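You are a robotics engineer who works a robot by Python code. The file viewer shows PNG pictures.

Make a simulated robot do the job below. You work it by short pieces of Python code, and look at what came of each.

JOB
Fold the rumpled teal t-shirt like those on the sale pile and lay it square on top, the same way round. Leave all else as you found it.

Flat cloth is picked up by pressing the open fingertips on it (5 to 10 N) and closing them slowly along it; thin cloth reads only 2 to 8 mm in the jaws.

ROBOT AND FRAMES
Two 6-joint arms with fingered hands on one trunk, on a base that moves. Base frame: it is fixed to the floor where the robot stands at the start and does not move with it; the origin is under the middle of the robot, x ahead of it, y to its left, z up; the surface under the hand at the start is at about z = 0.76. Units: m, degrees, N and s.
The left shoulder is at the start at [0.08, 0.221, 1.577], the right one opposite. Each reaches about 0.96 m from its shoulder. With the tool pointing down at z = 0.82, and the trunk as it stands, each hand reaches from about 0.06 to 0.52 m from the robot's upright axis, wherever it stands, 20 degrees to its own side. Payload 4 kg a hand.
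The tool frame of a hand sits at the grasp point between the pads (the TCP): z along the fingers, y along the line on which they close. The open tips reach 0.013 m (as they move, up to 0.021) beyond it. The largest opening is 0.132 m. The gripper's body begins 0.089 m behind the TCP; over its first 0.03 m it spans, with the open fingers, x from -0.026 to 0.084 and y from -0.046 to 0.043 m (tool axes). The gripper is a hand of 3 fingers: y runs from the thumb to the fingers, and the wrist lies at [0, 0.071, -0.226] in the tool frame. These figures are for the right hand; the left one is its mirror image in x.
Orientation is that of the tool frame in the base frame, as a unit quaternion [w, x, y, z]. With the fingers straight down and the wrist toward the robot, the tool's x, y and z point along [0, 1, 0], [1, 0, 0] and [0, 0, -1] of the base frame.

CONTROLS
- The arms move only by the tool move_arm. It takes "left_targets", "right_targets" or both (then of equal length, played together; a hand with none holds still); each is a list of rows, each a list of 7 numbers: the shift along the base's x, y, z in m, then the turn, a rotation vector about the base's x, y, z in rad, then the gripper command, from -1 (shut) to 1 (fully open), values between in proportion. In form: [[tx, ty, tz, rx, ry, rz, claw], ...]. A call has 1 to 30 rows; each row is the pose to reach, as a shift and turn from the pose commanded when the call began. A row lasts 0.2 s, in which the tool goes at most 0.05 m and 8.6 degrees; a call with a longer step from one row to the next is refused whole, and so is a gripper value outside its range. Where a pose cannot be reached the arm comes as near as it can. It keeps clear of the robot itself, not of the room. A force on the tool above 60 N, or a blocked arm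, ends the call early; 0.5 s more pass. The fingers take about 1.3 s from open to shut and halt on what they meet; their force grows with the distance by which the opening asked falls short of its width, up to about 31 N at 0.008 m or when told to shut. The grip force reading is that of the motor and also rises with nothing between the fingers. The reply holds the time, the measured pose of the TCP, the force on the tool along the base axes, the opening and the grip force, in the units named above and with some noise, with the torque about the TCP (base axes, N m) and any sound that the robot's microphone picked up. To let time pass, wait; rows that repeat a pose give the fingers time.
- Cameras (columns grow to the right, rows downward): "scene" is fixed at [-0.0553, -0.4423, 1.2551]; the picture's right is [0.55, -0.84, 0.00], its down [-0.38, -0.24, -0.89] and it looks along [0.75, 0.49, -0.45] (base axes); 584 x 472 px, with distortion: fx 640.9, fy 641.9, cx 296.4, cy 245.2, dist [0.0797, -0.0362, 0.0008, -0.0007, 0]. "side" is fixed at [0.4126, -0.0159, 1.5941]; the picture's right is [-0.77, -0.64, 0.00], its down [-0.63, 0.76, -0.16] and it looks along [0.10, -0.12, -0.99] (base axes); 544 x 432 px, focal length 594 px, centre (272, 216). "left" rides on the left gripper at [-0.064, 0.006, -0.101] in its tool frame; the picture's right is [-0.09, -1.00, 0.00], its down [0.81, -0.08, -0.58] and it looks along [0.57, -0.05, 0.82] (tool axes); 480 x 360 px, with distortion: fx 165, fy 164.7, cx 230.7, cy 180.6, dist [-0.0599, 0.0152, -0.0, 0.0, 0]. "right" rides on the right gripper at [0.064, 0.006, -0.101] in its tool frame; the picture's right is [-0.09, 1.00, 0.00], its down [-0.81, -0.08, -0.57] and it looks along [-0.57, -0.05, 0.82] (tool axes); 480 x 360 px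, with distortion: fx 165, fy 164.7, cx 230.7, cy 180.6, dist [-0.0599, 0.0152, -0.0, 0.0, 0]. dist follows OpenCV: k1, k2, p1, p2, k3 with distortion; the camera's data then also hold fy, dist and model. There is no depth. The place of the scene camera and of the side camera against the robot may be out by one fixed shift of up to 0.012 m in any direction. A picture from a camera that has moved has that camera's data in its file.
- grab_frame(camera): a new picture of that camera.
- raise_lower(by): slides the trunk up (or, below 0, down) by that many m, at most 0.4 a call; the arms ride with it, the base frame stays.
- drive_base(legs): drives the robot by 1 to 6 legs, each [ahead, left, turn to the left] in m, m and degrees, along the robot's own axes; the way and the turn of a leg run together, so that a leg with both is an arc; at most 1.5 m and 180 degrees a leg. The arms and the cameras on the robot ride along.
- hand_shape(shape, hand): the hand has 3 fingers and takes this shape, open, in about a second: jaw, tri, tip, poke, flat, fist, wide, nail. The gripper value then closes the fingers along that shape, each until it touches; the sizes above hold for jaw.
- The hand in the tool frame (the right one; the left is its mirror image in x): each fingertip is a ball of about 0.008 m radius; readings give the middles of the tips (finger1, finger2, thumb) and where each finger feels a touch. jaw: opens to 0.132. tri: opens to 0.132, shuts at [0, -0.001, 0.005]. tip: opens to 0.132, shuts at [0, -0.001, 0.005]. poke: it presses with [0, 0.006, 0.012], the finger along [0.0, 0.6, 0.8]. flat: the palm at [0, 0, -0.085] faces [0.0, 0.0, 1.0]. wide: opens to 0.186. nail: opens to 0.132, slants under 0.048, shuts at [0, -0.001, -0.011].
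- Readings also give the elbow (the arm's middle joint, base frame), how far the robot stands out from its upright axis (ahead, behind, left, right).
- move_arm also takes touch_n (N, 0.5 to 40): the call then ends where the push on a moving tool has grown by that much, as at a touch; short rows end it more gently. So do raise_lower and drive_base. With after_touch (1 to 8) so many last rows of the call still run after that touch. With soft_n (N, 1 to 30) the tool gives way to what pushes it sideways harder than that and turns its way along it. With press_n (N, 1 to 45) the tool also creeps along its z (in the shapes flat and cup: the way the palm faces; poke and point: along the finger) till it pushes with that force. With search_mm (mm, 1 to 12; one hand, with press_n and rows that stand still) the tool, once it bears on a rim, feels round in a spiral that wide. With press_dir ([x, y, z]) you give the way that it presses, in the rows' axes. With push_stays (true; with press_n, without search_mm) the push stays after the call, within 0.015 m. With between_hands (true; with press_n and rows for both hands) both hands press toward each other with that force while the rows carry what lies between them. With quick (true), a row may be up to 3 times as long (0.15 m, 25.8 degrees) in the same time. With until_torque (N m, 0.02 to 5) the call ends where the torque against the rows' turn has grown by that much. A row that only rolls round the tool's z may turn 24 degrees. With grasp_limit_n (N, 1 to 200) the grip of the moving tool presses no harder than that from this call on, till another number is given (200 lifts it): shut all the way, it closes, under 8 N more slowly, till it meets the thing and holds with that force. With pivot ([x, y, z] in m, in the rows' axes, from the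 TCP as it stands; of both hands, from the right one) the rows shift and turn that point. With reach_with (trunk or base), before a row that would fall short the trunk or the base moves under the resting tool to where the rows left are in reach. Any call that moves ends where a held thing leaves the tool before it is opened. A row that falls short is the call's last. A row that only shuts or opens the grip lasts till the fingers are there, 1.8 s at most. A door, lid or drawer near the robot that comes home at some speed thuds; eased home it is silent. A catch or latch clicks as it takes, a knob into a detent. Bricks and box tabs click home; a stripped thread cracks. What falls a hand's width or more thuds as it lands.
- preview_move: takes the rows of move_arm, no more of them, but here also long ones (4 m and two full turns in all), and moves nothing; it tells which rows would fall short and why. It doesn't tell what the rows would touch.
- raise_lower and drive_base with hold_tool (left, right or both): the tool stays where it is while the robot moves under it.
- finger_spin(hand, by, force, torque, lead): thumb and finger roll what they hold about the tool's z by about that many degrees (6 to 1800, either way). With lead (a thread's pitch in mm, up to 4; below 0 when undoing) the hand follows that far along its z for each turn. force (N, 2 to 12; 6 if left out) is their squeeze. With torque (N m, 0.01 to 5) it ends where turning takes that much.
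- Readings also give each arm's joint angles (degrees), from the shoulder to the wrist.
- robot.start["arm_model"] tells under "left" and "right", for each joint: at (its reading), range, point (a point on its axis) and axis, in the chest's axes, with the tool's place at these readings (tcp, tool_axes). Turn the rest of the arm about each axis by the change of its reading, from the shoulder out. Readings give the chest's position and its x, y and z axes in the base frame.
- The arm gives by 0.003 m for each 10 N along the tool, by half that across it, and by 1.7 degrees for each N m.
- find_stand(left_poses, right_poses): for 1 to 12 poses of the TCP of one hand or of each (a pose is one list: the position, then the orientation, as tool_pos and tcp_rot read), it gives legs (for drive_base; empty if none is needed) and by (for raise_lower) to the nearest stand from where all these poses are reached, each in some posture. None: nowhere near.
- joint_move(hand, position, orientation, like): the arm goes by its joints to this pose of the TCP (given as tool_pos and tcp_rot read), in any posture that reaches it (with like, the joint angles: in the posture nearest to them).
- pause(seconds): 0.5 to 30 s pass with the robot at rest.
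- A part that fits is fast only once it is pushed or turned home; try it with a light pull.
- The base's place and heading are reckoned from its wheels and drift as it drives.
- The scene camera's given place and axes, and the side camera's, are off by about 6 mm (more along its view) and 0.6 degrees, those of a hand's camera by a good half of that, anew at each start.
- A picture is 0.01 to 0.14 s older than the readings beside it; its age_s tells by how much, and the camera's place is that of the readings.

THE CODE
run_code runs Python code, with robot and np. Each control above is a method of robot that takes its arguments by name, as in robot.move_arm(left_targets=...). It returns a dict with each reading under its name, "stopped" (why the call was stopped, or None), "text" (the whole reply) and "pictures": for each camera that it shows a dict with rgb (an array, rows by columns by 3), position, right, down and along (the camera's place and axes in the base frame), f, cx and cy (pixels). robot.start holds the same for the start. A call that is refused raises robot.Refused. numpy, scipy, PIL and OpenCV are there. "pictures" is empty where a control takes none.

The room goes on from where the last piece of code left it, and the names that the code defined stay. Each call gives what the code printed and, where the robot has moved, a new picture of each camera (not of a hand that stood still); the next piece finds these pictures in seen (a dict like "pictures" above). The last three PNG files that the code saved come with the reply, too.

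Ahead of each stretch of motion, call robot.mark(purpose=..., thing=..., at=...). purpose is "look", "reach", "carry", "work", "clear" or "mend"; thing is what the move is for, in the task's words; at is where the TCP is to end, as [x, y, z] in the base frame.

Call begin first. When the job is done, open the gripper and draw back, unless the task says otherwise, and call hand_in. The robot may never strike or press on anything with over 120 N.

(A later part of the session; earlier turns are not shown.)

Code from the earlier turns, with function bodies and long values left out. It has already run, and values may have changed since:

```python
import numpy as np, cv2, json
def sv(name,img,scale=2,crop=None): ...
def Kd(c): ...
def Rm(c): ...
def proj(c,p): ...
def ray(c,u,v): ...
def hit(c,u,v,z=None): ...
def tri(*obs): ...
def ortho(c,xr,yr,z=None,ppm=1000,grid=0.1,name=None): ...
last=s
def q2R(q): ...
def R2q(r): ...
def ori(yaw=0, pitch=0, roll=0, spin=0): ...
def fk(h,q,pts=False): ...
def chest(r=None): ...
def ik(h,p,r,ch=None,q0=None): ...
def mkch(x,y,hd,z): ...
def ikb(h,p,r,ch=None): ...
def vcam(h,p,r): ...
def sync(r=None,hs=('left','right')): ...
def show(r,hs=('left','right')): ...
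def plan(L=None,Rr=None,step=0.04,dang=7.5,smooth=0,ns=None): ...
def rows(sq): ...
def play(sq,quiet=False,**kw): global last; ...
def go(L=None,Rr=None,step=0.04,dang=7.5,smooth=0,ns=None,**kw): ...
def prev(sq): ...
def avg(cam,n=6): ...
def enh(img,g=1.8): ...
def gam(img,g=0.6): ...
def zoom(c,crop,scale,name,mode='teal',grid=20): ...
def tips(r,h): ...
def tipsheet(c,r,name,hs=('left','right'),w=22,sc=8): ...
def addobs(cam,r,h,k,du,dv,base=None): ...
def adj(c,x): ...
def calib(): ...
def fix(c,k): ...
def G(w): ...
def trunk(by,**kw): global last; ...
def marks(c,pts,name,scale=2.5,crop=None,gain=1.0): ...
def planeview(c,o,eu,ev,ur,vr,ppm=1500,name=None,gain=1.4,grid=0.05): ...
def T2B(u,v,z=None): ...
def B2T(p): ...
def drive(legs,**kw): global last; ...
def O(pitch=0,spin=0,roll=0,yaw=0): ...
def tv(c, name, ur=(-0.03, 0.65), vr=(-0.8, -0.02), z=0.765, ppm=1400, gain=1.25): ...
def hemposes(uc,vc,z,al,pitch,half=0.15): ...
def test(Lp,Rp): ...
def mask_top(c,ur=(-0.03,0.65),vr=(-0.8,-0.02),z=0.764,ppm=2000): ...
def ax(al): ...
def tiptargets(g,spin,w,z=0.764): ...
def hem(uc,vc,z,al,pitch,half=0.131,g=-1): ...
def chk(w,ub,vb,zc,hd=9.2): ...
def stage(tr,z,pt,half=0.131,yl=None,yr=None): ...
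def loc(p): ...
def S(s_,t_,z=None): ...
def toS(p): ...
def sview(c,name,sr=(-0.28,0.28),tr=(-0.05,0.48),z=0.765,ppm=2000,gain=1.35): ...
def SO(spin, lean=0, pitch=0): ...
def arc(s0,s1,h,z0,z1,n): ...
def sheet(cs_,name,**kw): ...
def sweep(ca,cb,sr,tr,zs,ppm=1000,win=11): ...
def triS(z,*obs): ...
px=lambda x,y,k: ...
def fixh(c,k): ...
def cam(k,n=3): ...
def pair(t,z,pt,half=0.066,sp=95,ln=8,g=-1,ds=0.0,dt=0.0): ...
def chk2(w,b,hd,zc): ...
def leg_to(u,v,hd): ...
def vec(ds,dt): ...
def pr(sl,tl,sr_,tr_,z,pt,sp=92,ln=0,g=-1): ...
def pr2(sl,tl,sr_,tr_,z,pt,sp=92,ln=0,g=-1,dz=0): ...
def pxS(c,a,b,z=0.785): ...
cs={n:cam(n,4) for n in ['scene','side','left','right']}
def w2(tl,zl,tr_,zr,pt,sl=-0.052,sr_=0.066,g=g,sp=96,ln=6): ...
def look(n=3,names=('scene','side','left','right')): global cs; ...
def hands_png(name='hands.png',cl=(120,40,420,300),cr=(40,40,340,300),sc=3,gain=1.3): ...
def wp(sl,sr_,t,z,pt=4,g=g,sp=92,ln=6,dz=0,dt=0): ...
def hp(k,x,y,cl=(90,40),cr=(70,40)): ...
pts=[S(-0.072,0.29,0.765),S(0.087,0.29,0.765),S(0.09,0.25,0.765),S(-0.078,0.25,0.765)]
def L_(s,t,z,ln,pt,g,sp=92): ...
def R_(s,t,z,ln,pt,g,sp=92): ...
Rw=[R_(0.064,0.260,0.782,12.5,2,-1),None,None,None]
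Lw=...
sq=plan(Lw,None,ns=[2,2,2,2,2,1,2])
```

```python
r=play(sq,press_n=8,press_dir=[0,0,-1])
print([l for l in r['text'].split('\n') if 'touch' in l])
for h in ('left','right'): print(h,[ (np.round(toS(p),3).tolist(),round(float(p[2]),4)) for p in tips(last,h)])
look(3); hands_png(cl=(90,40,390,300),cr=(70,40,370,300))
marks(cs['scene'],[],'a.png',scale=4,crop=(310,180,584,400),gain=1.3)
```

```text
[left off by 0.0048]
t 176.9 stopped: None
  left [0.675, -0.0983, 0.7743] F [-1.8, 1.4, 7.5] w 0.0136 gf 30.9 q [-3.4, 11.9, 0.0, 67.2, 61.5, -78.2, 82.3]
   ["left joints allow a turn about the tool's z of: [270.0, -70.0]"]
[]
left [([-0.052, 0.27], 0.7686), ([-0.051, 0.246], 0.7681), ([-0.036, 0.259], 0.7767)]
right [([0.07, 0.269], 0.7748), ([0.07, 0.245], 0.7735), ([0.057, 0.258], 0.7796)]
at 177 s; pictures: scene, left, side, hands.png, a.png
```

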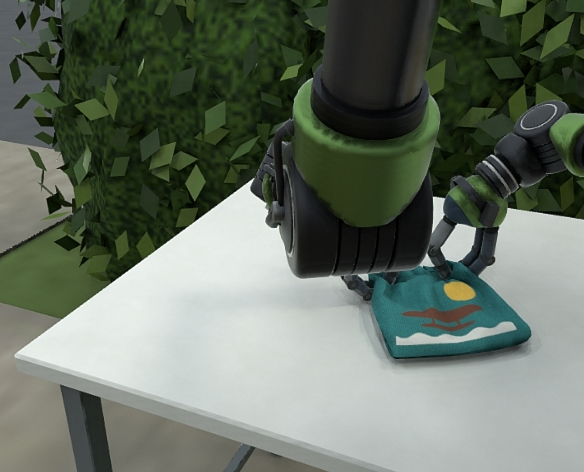

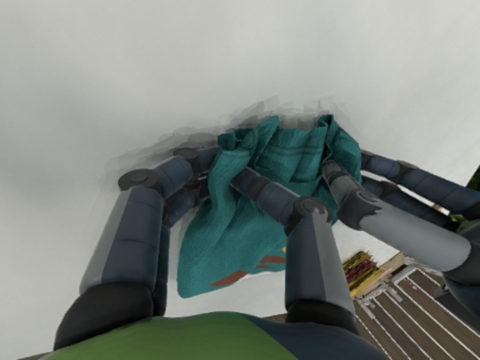

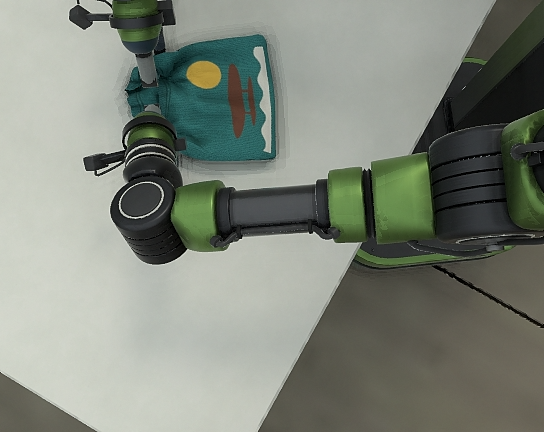

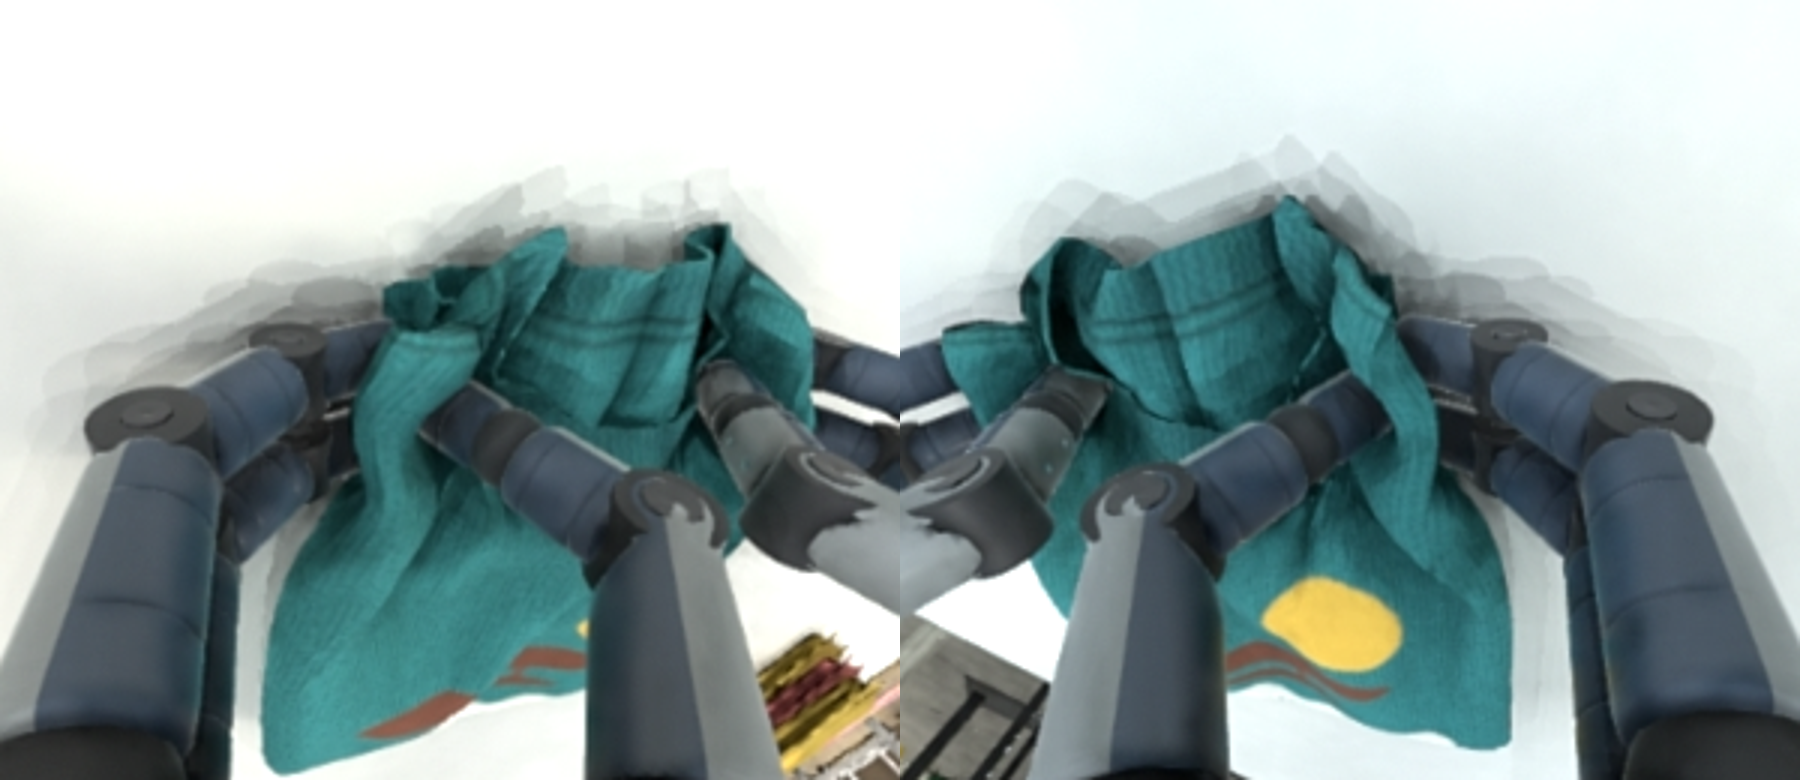

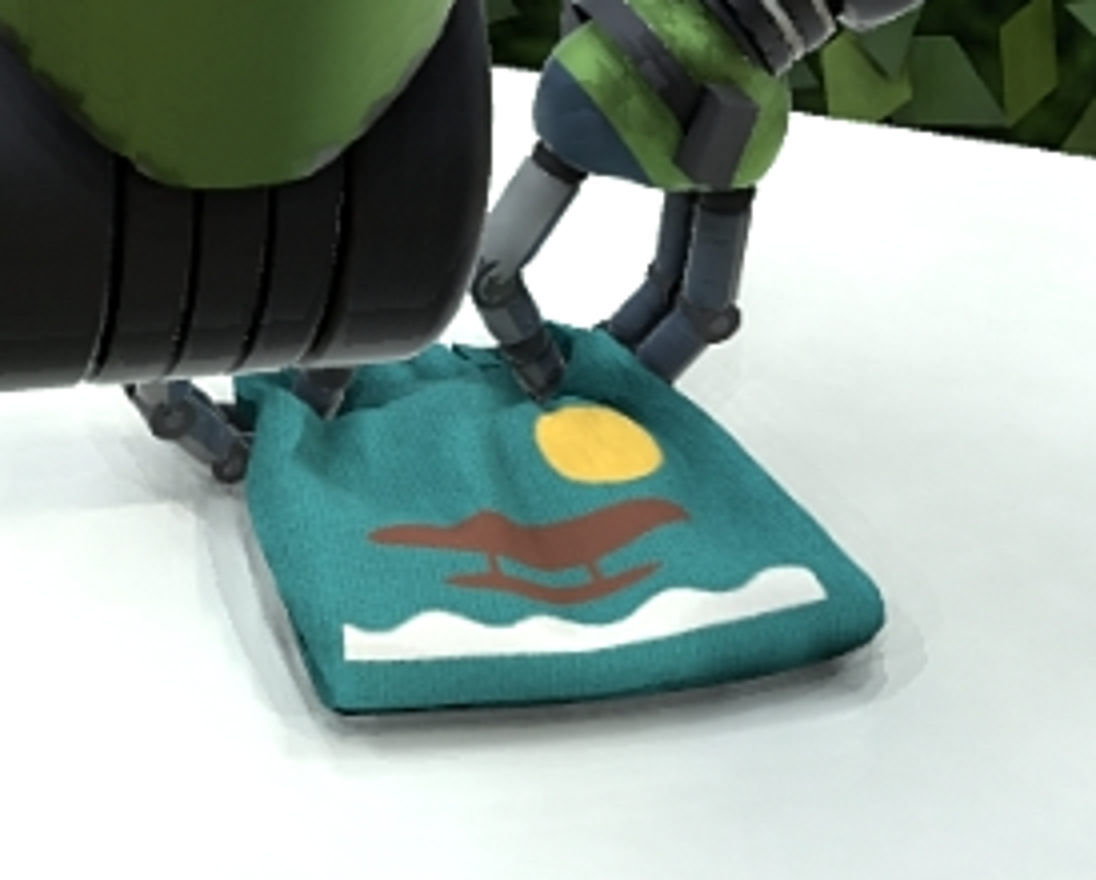

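```python
robot.mark(purpose="carry",thing="folded teal t-shirt",at=list(S(0.064,0.245,0.85)))
Lw=[L_(-0.045,0.257,0.80,20,6,-1),L_(-0.047,0.245,0.85,19,20,-1)]
Rw=[R_(0.064,0.258,0.803,13,6,-1),R_(0.065,0.246,0.853,16,20,-1)]
sq=plan(Lw,Rw,ns=[2,4]); prev(sq)
r=play(sq)
look(3); hands_png(cl=(90,40,390,300),cr=(70,40,370,300))
marks(cs['scene'],[],'a.png',scale=4,crop=(310,150,584,400),gain=1.3)
marks(cs['side'],[],'b.png',scale=5,crop=(100,10,320,200),gain=1.5)
```

```text
6 rows; every row is in reach
left fingertips at the last pose, as now bent (base frame): [[0.665, -0.092, 0.846], [0.65, -0.109, 0.838], [0.667, -0.112, 0.849]]
right fingertips at the last pose, as now bent (base frame): [[0.758, -0.177, 0.85], [0.743, -0.194, 0.842], [0.74, -0.178, 0.853]]
t 178.7 stopped: None
  left [0.6628, -0.1074, 0.8461] F [0.3, -0.1, -0.7] w 0.0123 gf 31.0 q [-4.3, -1.1, 0.0, 93.9, 59.5, -75.8, 79.7]
  right [0.7445, -0.1819, 0.851] F [-0.2, 1.1, -0.7] w 0.0138 gf 30.7 q [-4.9, -0.4, 0.0, 94.8, 56.7, -77.1, 80.5]
   ["left joints allow a turn about the tool's z of: [280.0, -70.0]", "right joints allow a turn about the tool's z of: [70.0, -80.0]"]
at 179 s; pictures: scene, right, left, side, hands.png, a.png, b.png
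```

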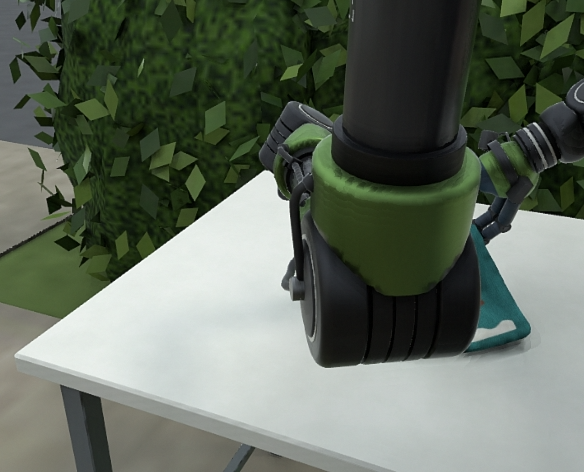

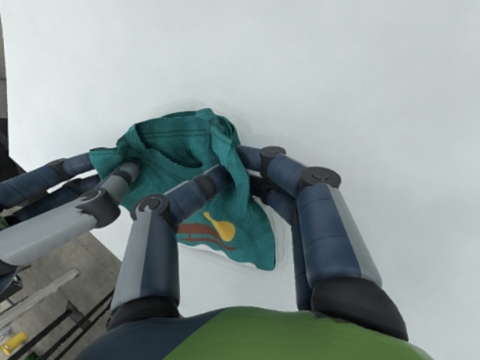

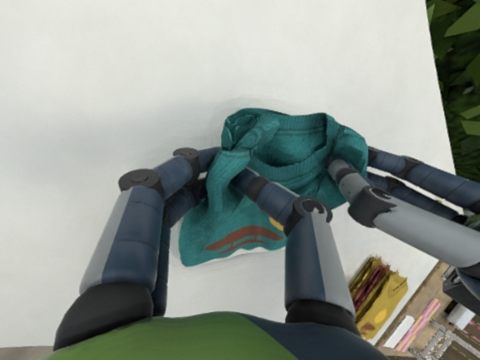

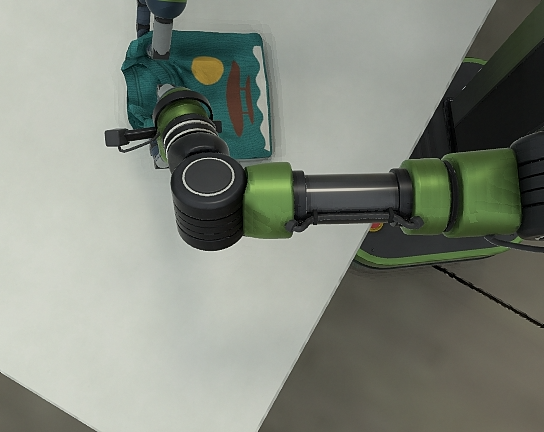

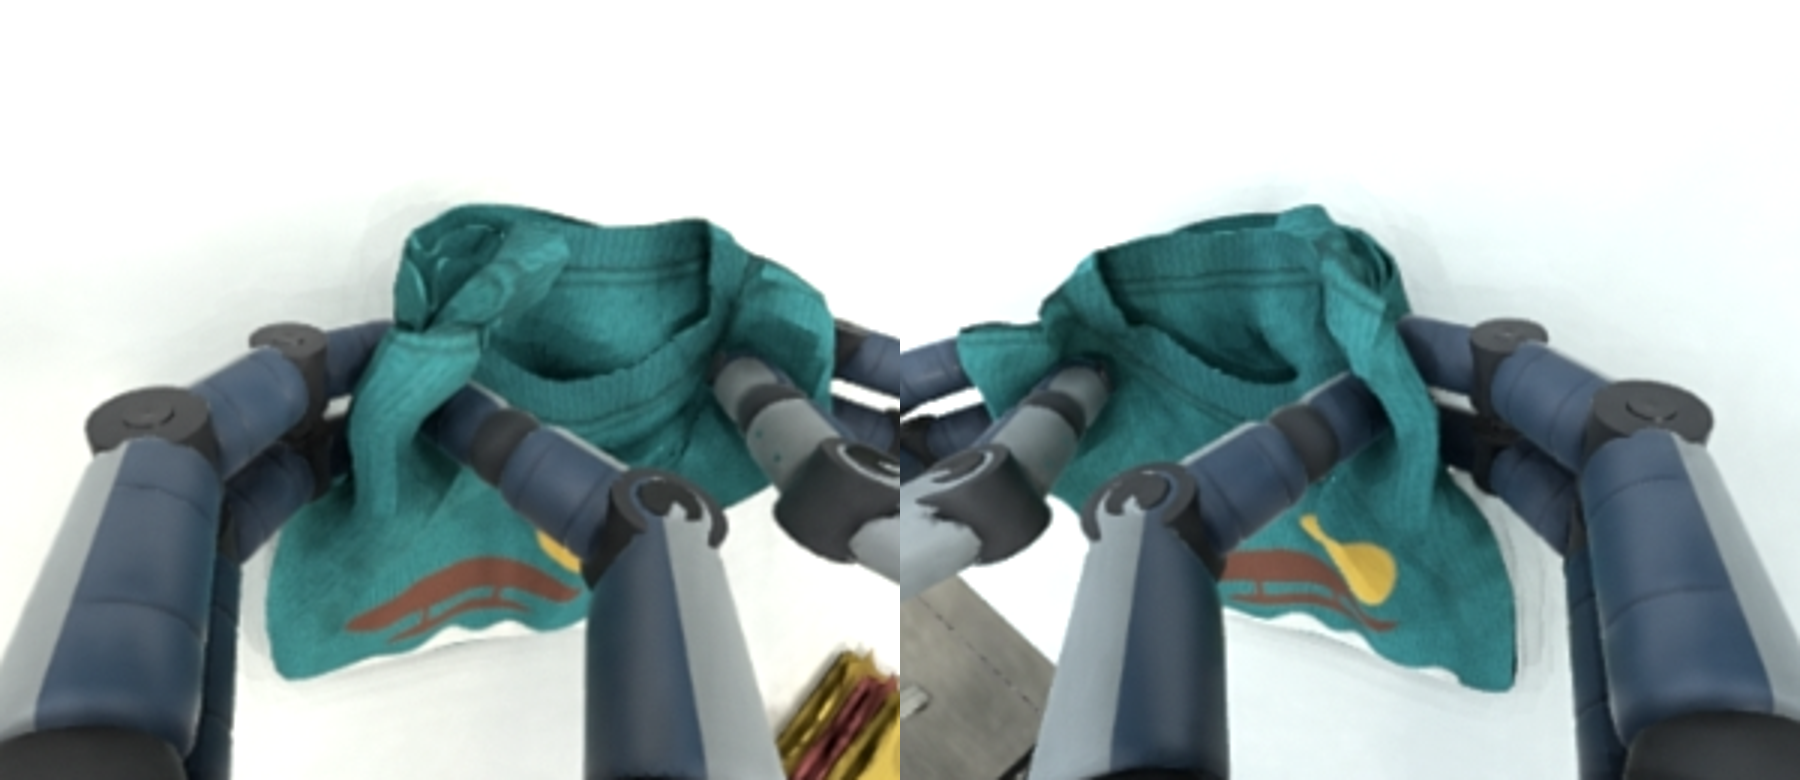

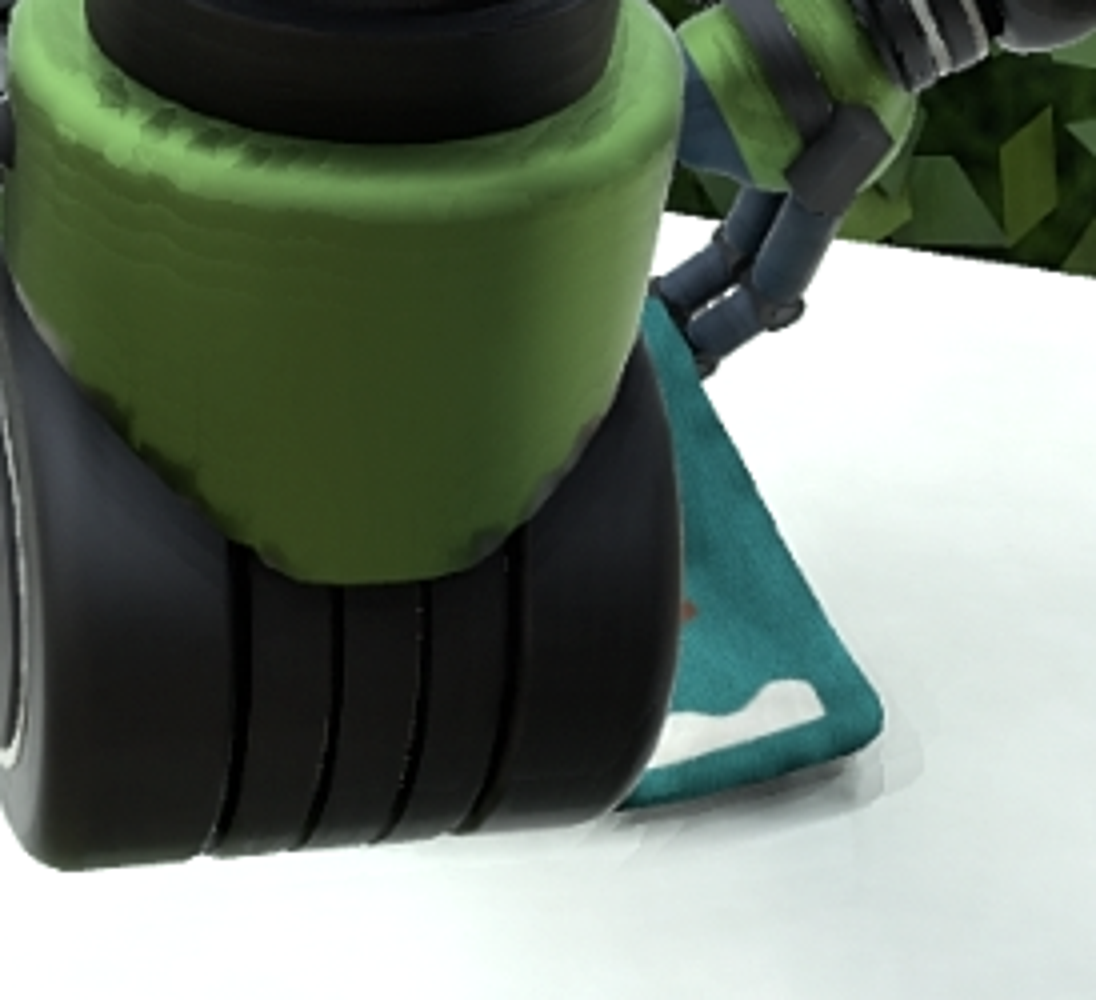

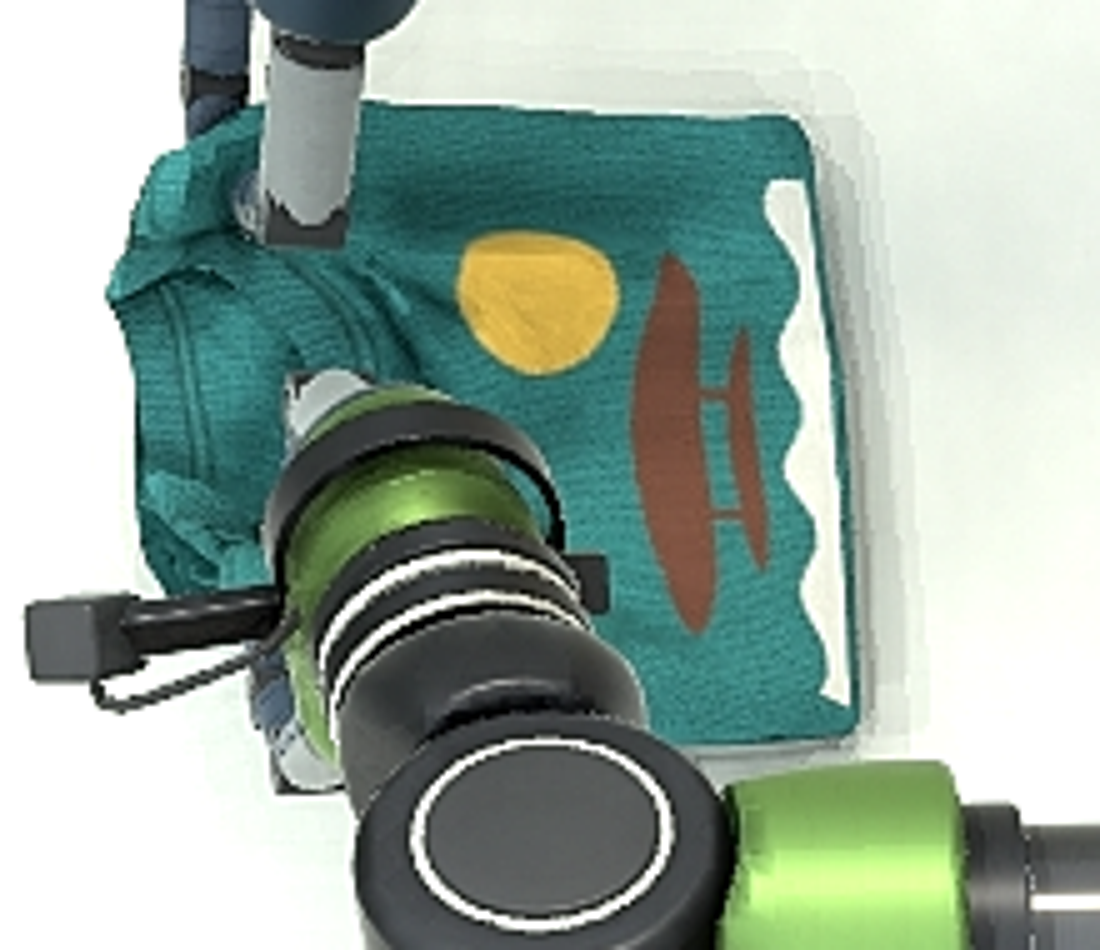

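```python
bx=last['robot x, y, heading']; print(bx, toS(np.array([bx[0],bx[1],0])), B2T(np.array([bx[0],bx[1],0])), B2T(S(0.009,0.245,0.85)))
def PW(sc,t,z,pt,half=0.056,ll=19,lr=17,g=-1):
    return L_(sc-half,t,z-0.0015,ll,pt,g),R_(sc+half,t,z+0.0015,lr,pt,g)
W=[PW(0.009,0.225,0.91,35),PW(0.009,0.20,0.97,45),PW(0.009,0.19,1.05,45),
   PW(0.16,0.17,1.04,45),PW(0.16,0.17,0.98,45),PW(0.16,0.235,0.925,35),PW(0.16,0.28,0.87,18),PW(0.16,0.292,0.828,3)]
sq=plan([w[0] for w in W],[w[1] for w in W]); prev(sq)
```

```text
[0.3427, -0.5239, 46.2] [ 0.00152704 -0.27950544] [-0.08921177 -0.73456828] [ 0.33254692 -0.42266862]
22 rows; every row is in reach
left fingertips at the last pose, as now bent (base frame): [[0.807, -0.16, 0.817], [0.792, -0.179, 0.817], [0.81, -0.179, 0.825]]
right fingertips at the last pose, as now bent (base frame): [[0.9, -0.246, 0.823], [0.884, -0.264, 0.822], [0.883, -0.247, 0.829]]
at 179 s; pictures: scene, side
```

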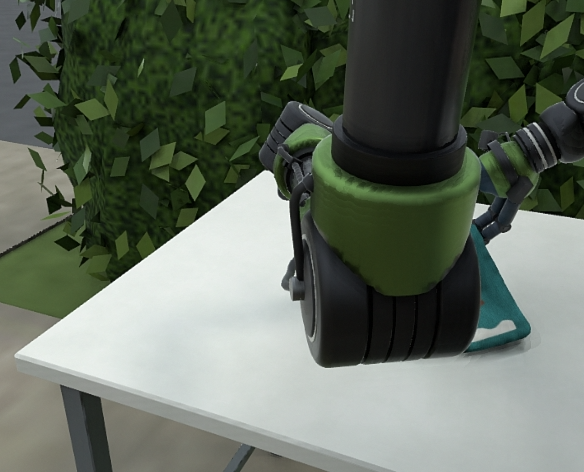

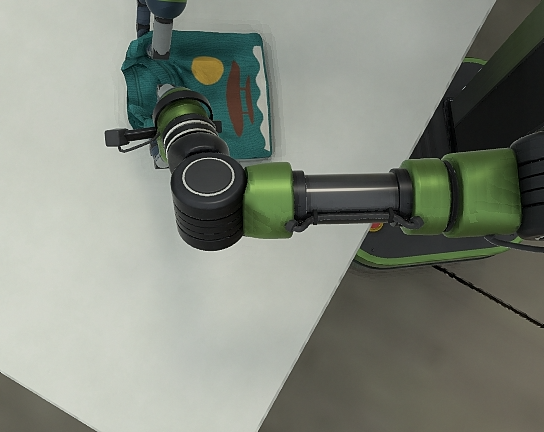

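```python
robot.mark(purpose="carry",thing="folded teal t-shirt",at=list(S(0.065,0.17,1.04)))
W=[PW(0.009,0.222,0.905,34),PW(0.009,0.185,0.955,46),PW(0.009,0.172,1.00,50),PW(0.009,0.17,1.04,50)]
sq=plan([w[0] for w in W],[w[1] for w in W],step=0.025,smooth=1); prev(sq)
r=play(sq)
look(3); hands_png(cl=(90,40,390,300),cr=(70,40,370,300))
```

```text
10 rows; every row is in reach
left fingertips at the last pose, as now bent (base frame): [[0.614, -0.147, 1.04], [0.604, -0.16, 1.022], [0.616, -0.168, 1.037]]
right fingertips at the last pose, as now bent (base frame): [[0.705, -0.234, 1.045], [0.695, -0.246, 1.027], [0.688, -0.235, 1.041]]
t 181.4 stopped: None
  left [0.6114, -0.1626, 1.0354] F [1.0, -0.3, 0.0] w 0.0126 gf 30.5 q [-8.0, -23.1, 0.0, 135.4, 57.4, -67.9, 72.1]
  right [0.6936, -0.2371, 1.038] F [0.6, -0.4, -1.0] w 0.0137 gf 30.9 q [-6.5, -22.0, 0.0, 135.4, 57.4, -70.9, 71.0]
   ["left joints allow a turn about the tool's z of: [100.0, -60.0]", "right joints allow a turn about the tool's z of: [60.0, -90.0]"]
at 182 s; pictures: scene, right, left, side, hands.png
```

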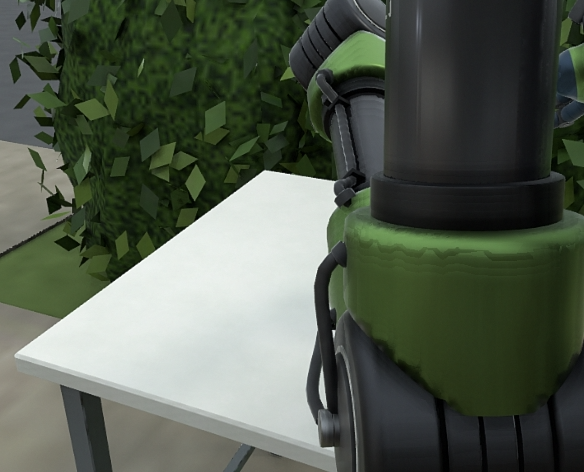

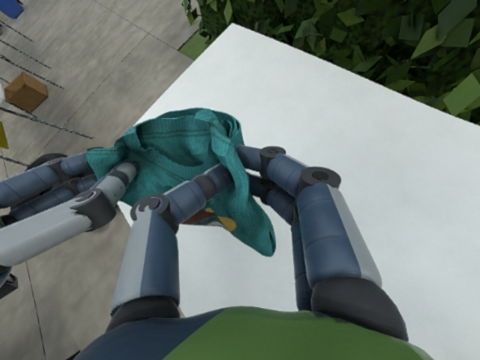

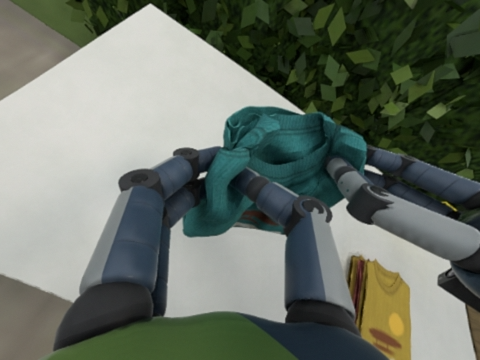

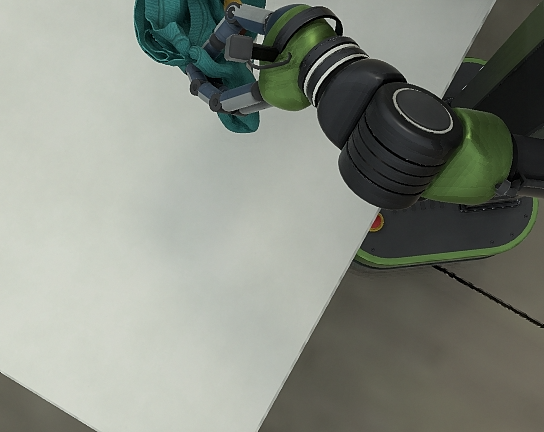

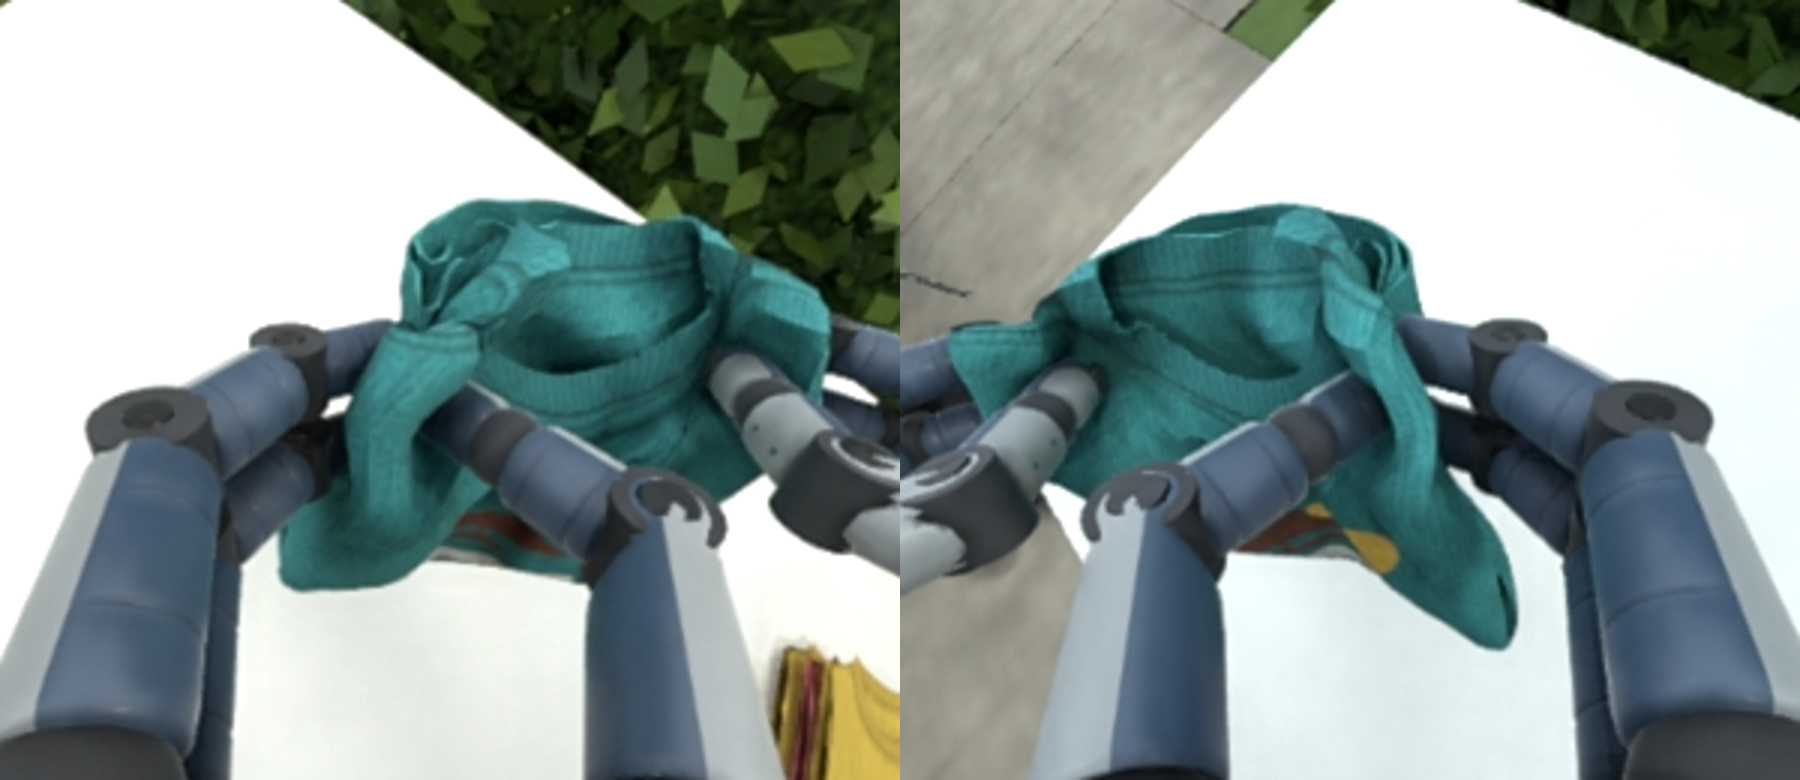

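```python
tv(cs['left'],'a.png',(0.05,0.45),(-1.2,-0.8),0.81,2000)
# hanging corners
p,e=tri(hp('left',292,585),(cs['side'],243,131)); print('left low corner',toS(p).round(3),p[2],e)
c,u,v=hp('right',1500,645)
for z in (0.86,0.87,0.88,0.89): print(z,toS(hit(c,u,v,z)).round(3))
print(leg_to(-0.255,-0.86,1.5))
```

```text
left low corner [-0.074  0.132] 0.8894 [0.0111, 0.0111]
0.86 [0.089 0.089]
0.87 [0.089 0.091]
0.88 [0.09  0.092]
0.89 [0.09  0.094]
[-0.20039678832655883, -0.06631504683308609, -34.6]
at 182 s; pictures: a.png
```

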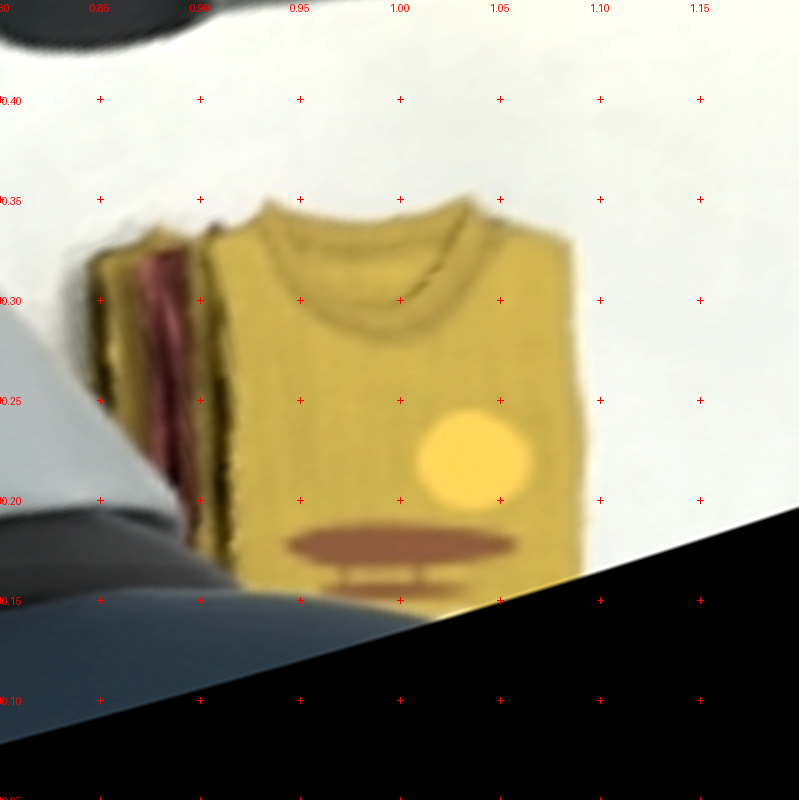

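```python
robot.mark(purpose="carry",thing="folded teal t-shirt",at=list(T2B(0.187,-0.91,1.04)))
leg=leg_to(-0.265,-0.865,1.5); print(leg)
r=drive([leg])
look(4); hands_png(cl=(0,0,480,360),cr=(0,0,480,360),sc=2,gain=1.15)
A=[]
for k in ('left','right'):
    tv(cs[k],'t_%s.png'%k,(0.05,0.45),(-1.2,-0.75),0.81,2000)
```

```text
[-0.21164474269922287, -0.0678488358288313, -34.6]
t 184.4 stopped: None
  left [0.6195, -0.5419, 1.0345] F [0.7, -0.1, -0.5] w 0.012 gf 31.3 q [-8.2, -23.1, 0.0, 135.5, 57.3, -67.9, 72.2]
  right [0.6456, -0.6512, 1.0379] F [0.1, -0.4, -0.8] w 0.0123 gf 31.0 q [-6.8, -22.0, 0.0, 135.5, 57.1, -70.3, 71.4]
base [0.19, -0.6815, 11.1] T [-0.267 -0.863] chest [0.1929, -0.6785, 1.4233]
at 185 s; pictures: scene, right, left, side, hands.png, t_left.png, t_right.png
```

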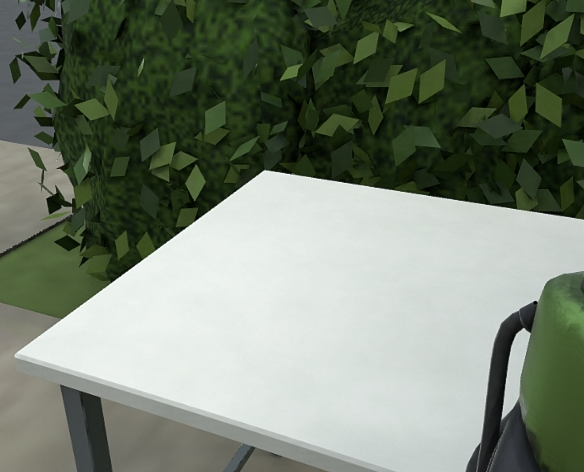

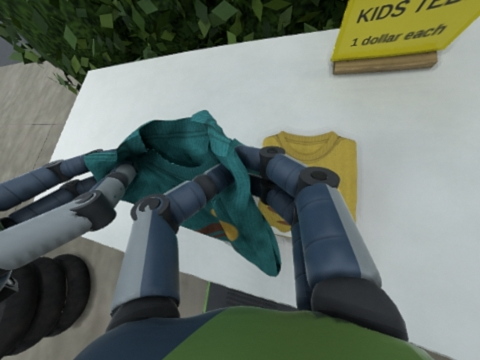

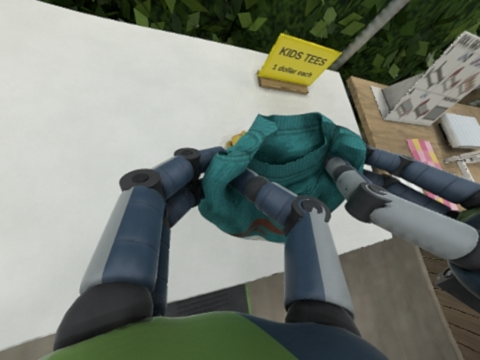

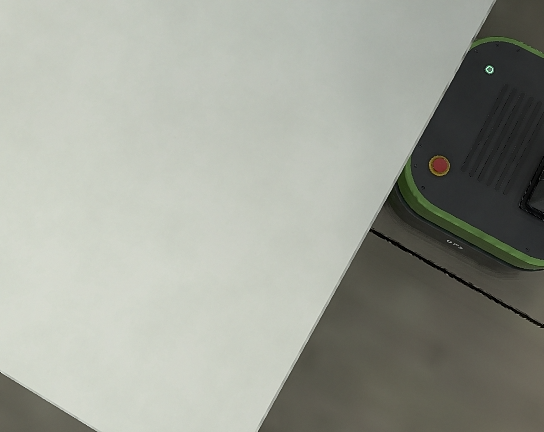

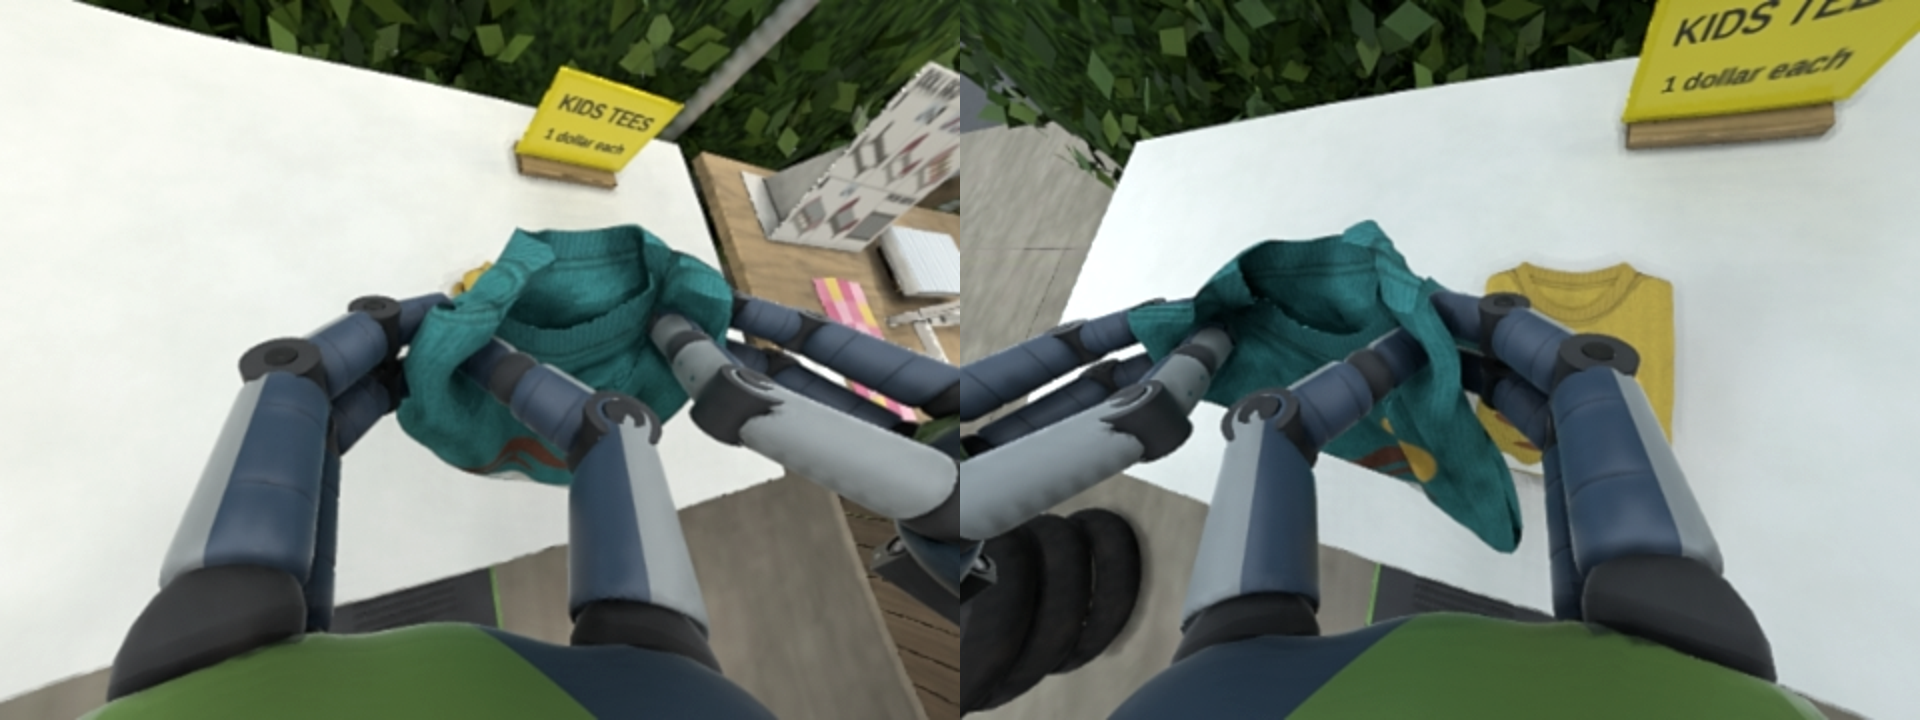

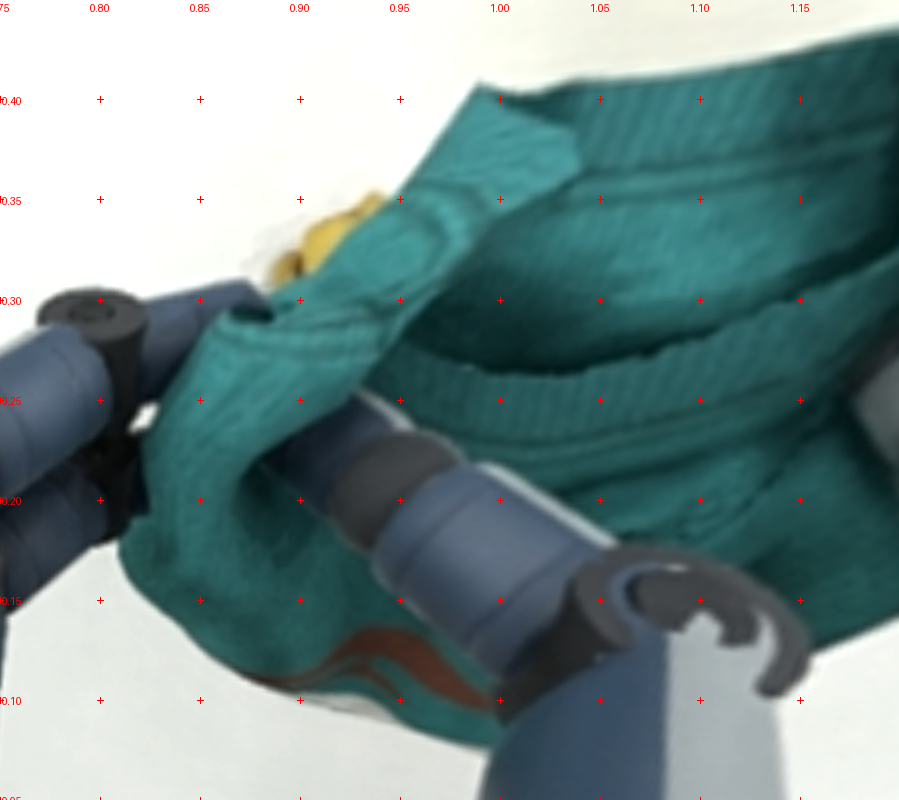

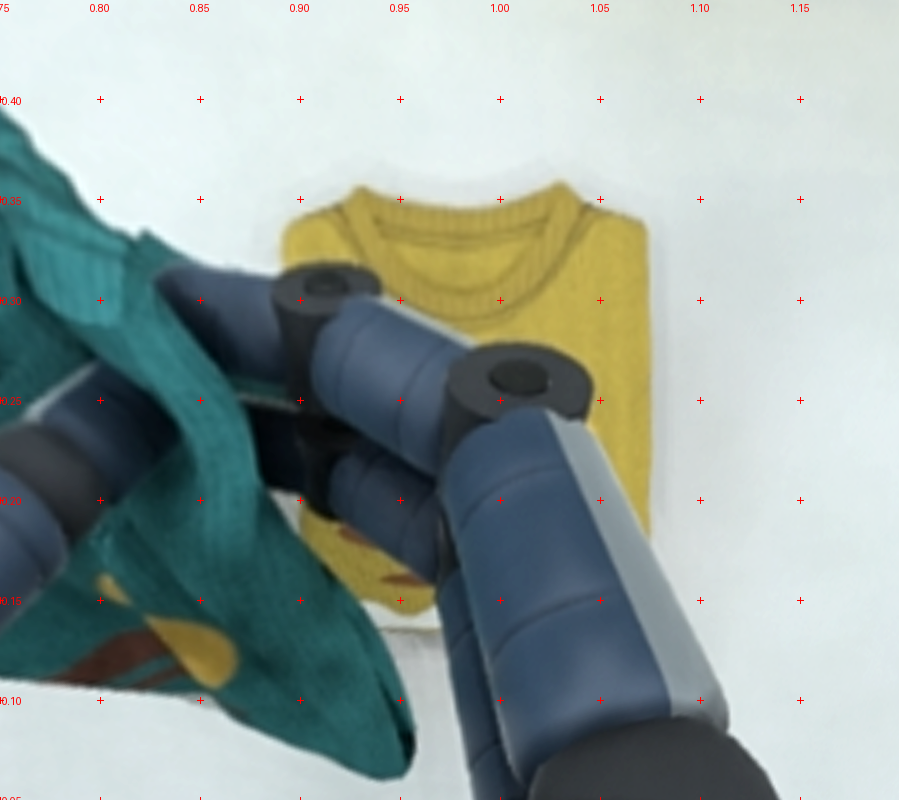

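```python
look(6)
marks(cs['left'],[],'a.png',scale=6,crop=(170,90,390,260),gain=1.8)
marks(cs['right'],[],'b.png',scale=6,crop=(70,95,300,290),gain=1.8)
r=robot.grab_frame(camera='left')
print(r['text'] if 'text' in r else r.keys())
print(last['text'])
```

```text
taken
time: 184.4
left_tool_pos: [0.6195, -0.5419, 1.0345]
left_tcp_rot: [0.424, -0.041, 0.898, -0.113]
left_force: [0.7, -0.1, -0.5]
left_moment: [-0.01, -0.04, -0.01]
left_grip_width: 0.012
left_finger_force: 31.3
left_shape: jaw
left_fingertips: [[-0.0124, 0.0091, 0.0029], [0.012, 0.0095, 0.0029], [0.0001, -0.0052, -0.0004]]
left_joint angles: [-8.2, -23.1, 0.0, 135.5, 57.3, -67.9, 72.2]
left_elbow: [0.1144, -0.4539, 1.0615]
right_tool_pos: [0.6456, -0.6512, 1.0379]
right_tcp_rot: [-0.182, 0.888, 0.142, 0.398]
right_force: [0.1, -0.4, -0.8]
right_moment: [-0.02, -0.02, 0.01]
right_grip_width: 0.0123
right_finger_force: 31.0
right_shape: jaw
right_fingertips: [[0.0115, 0.0073, 0.0019], [-0.0122, 0.0085, 0.0025], [-0.0002, -0.0058, -0.0005]]
right_joint angles: [-6.8, -22.0, 0.0, 135.5, 57.1, -70.3, 71.4]
right_elbow: [0.2054, -0.9141, 1.0603]
trunk travel left (down, up): [-0.675, 0.165]
robot x, y, heading: [0.19, -0.6815, 11.1]
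stands out: [0.476, 0.29, 0.303, 0.3]
chest position: [0.1929, -0.6785, 1.4233]
chest axes: [[0.9818, 0.19, -0.0021], [-0.19, 0.9818, -0.0005], [0.002, 0.0008, 1.0]]
at 185 s; pictures: a.png, b.png
```

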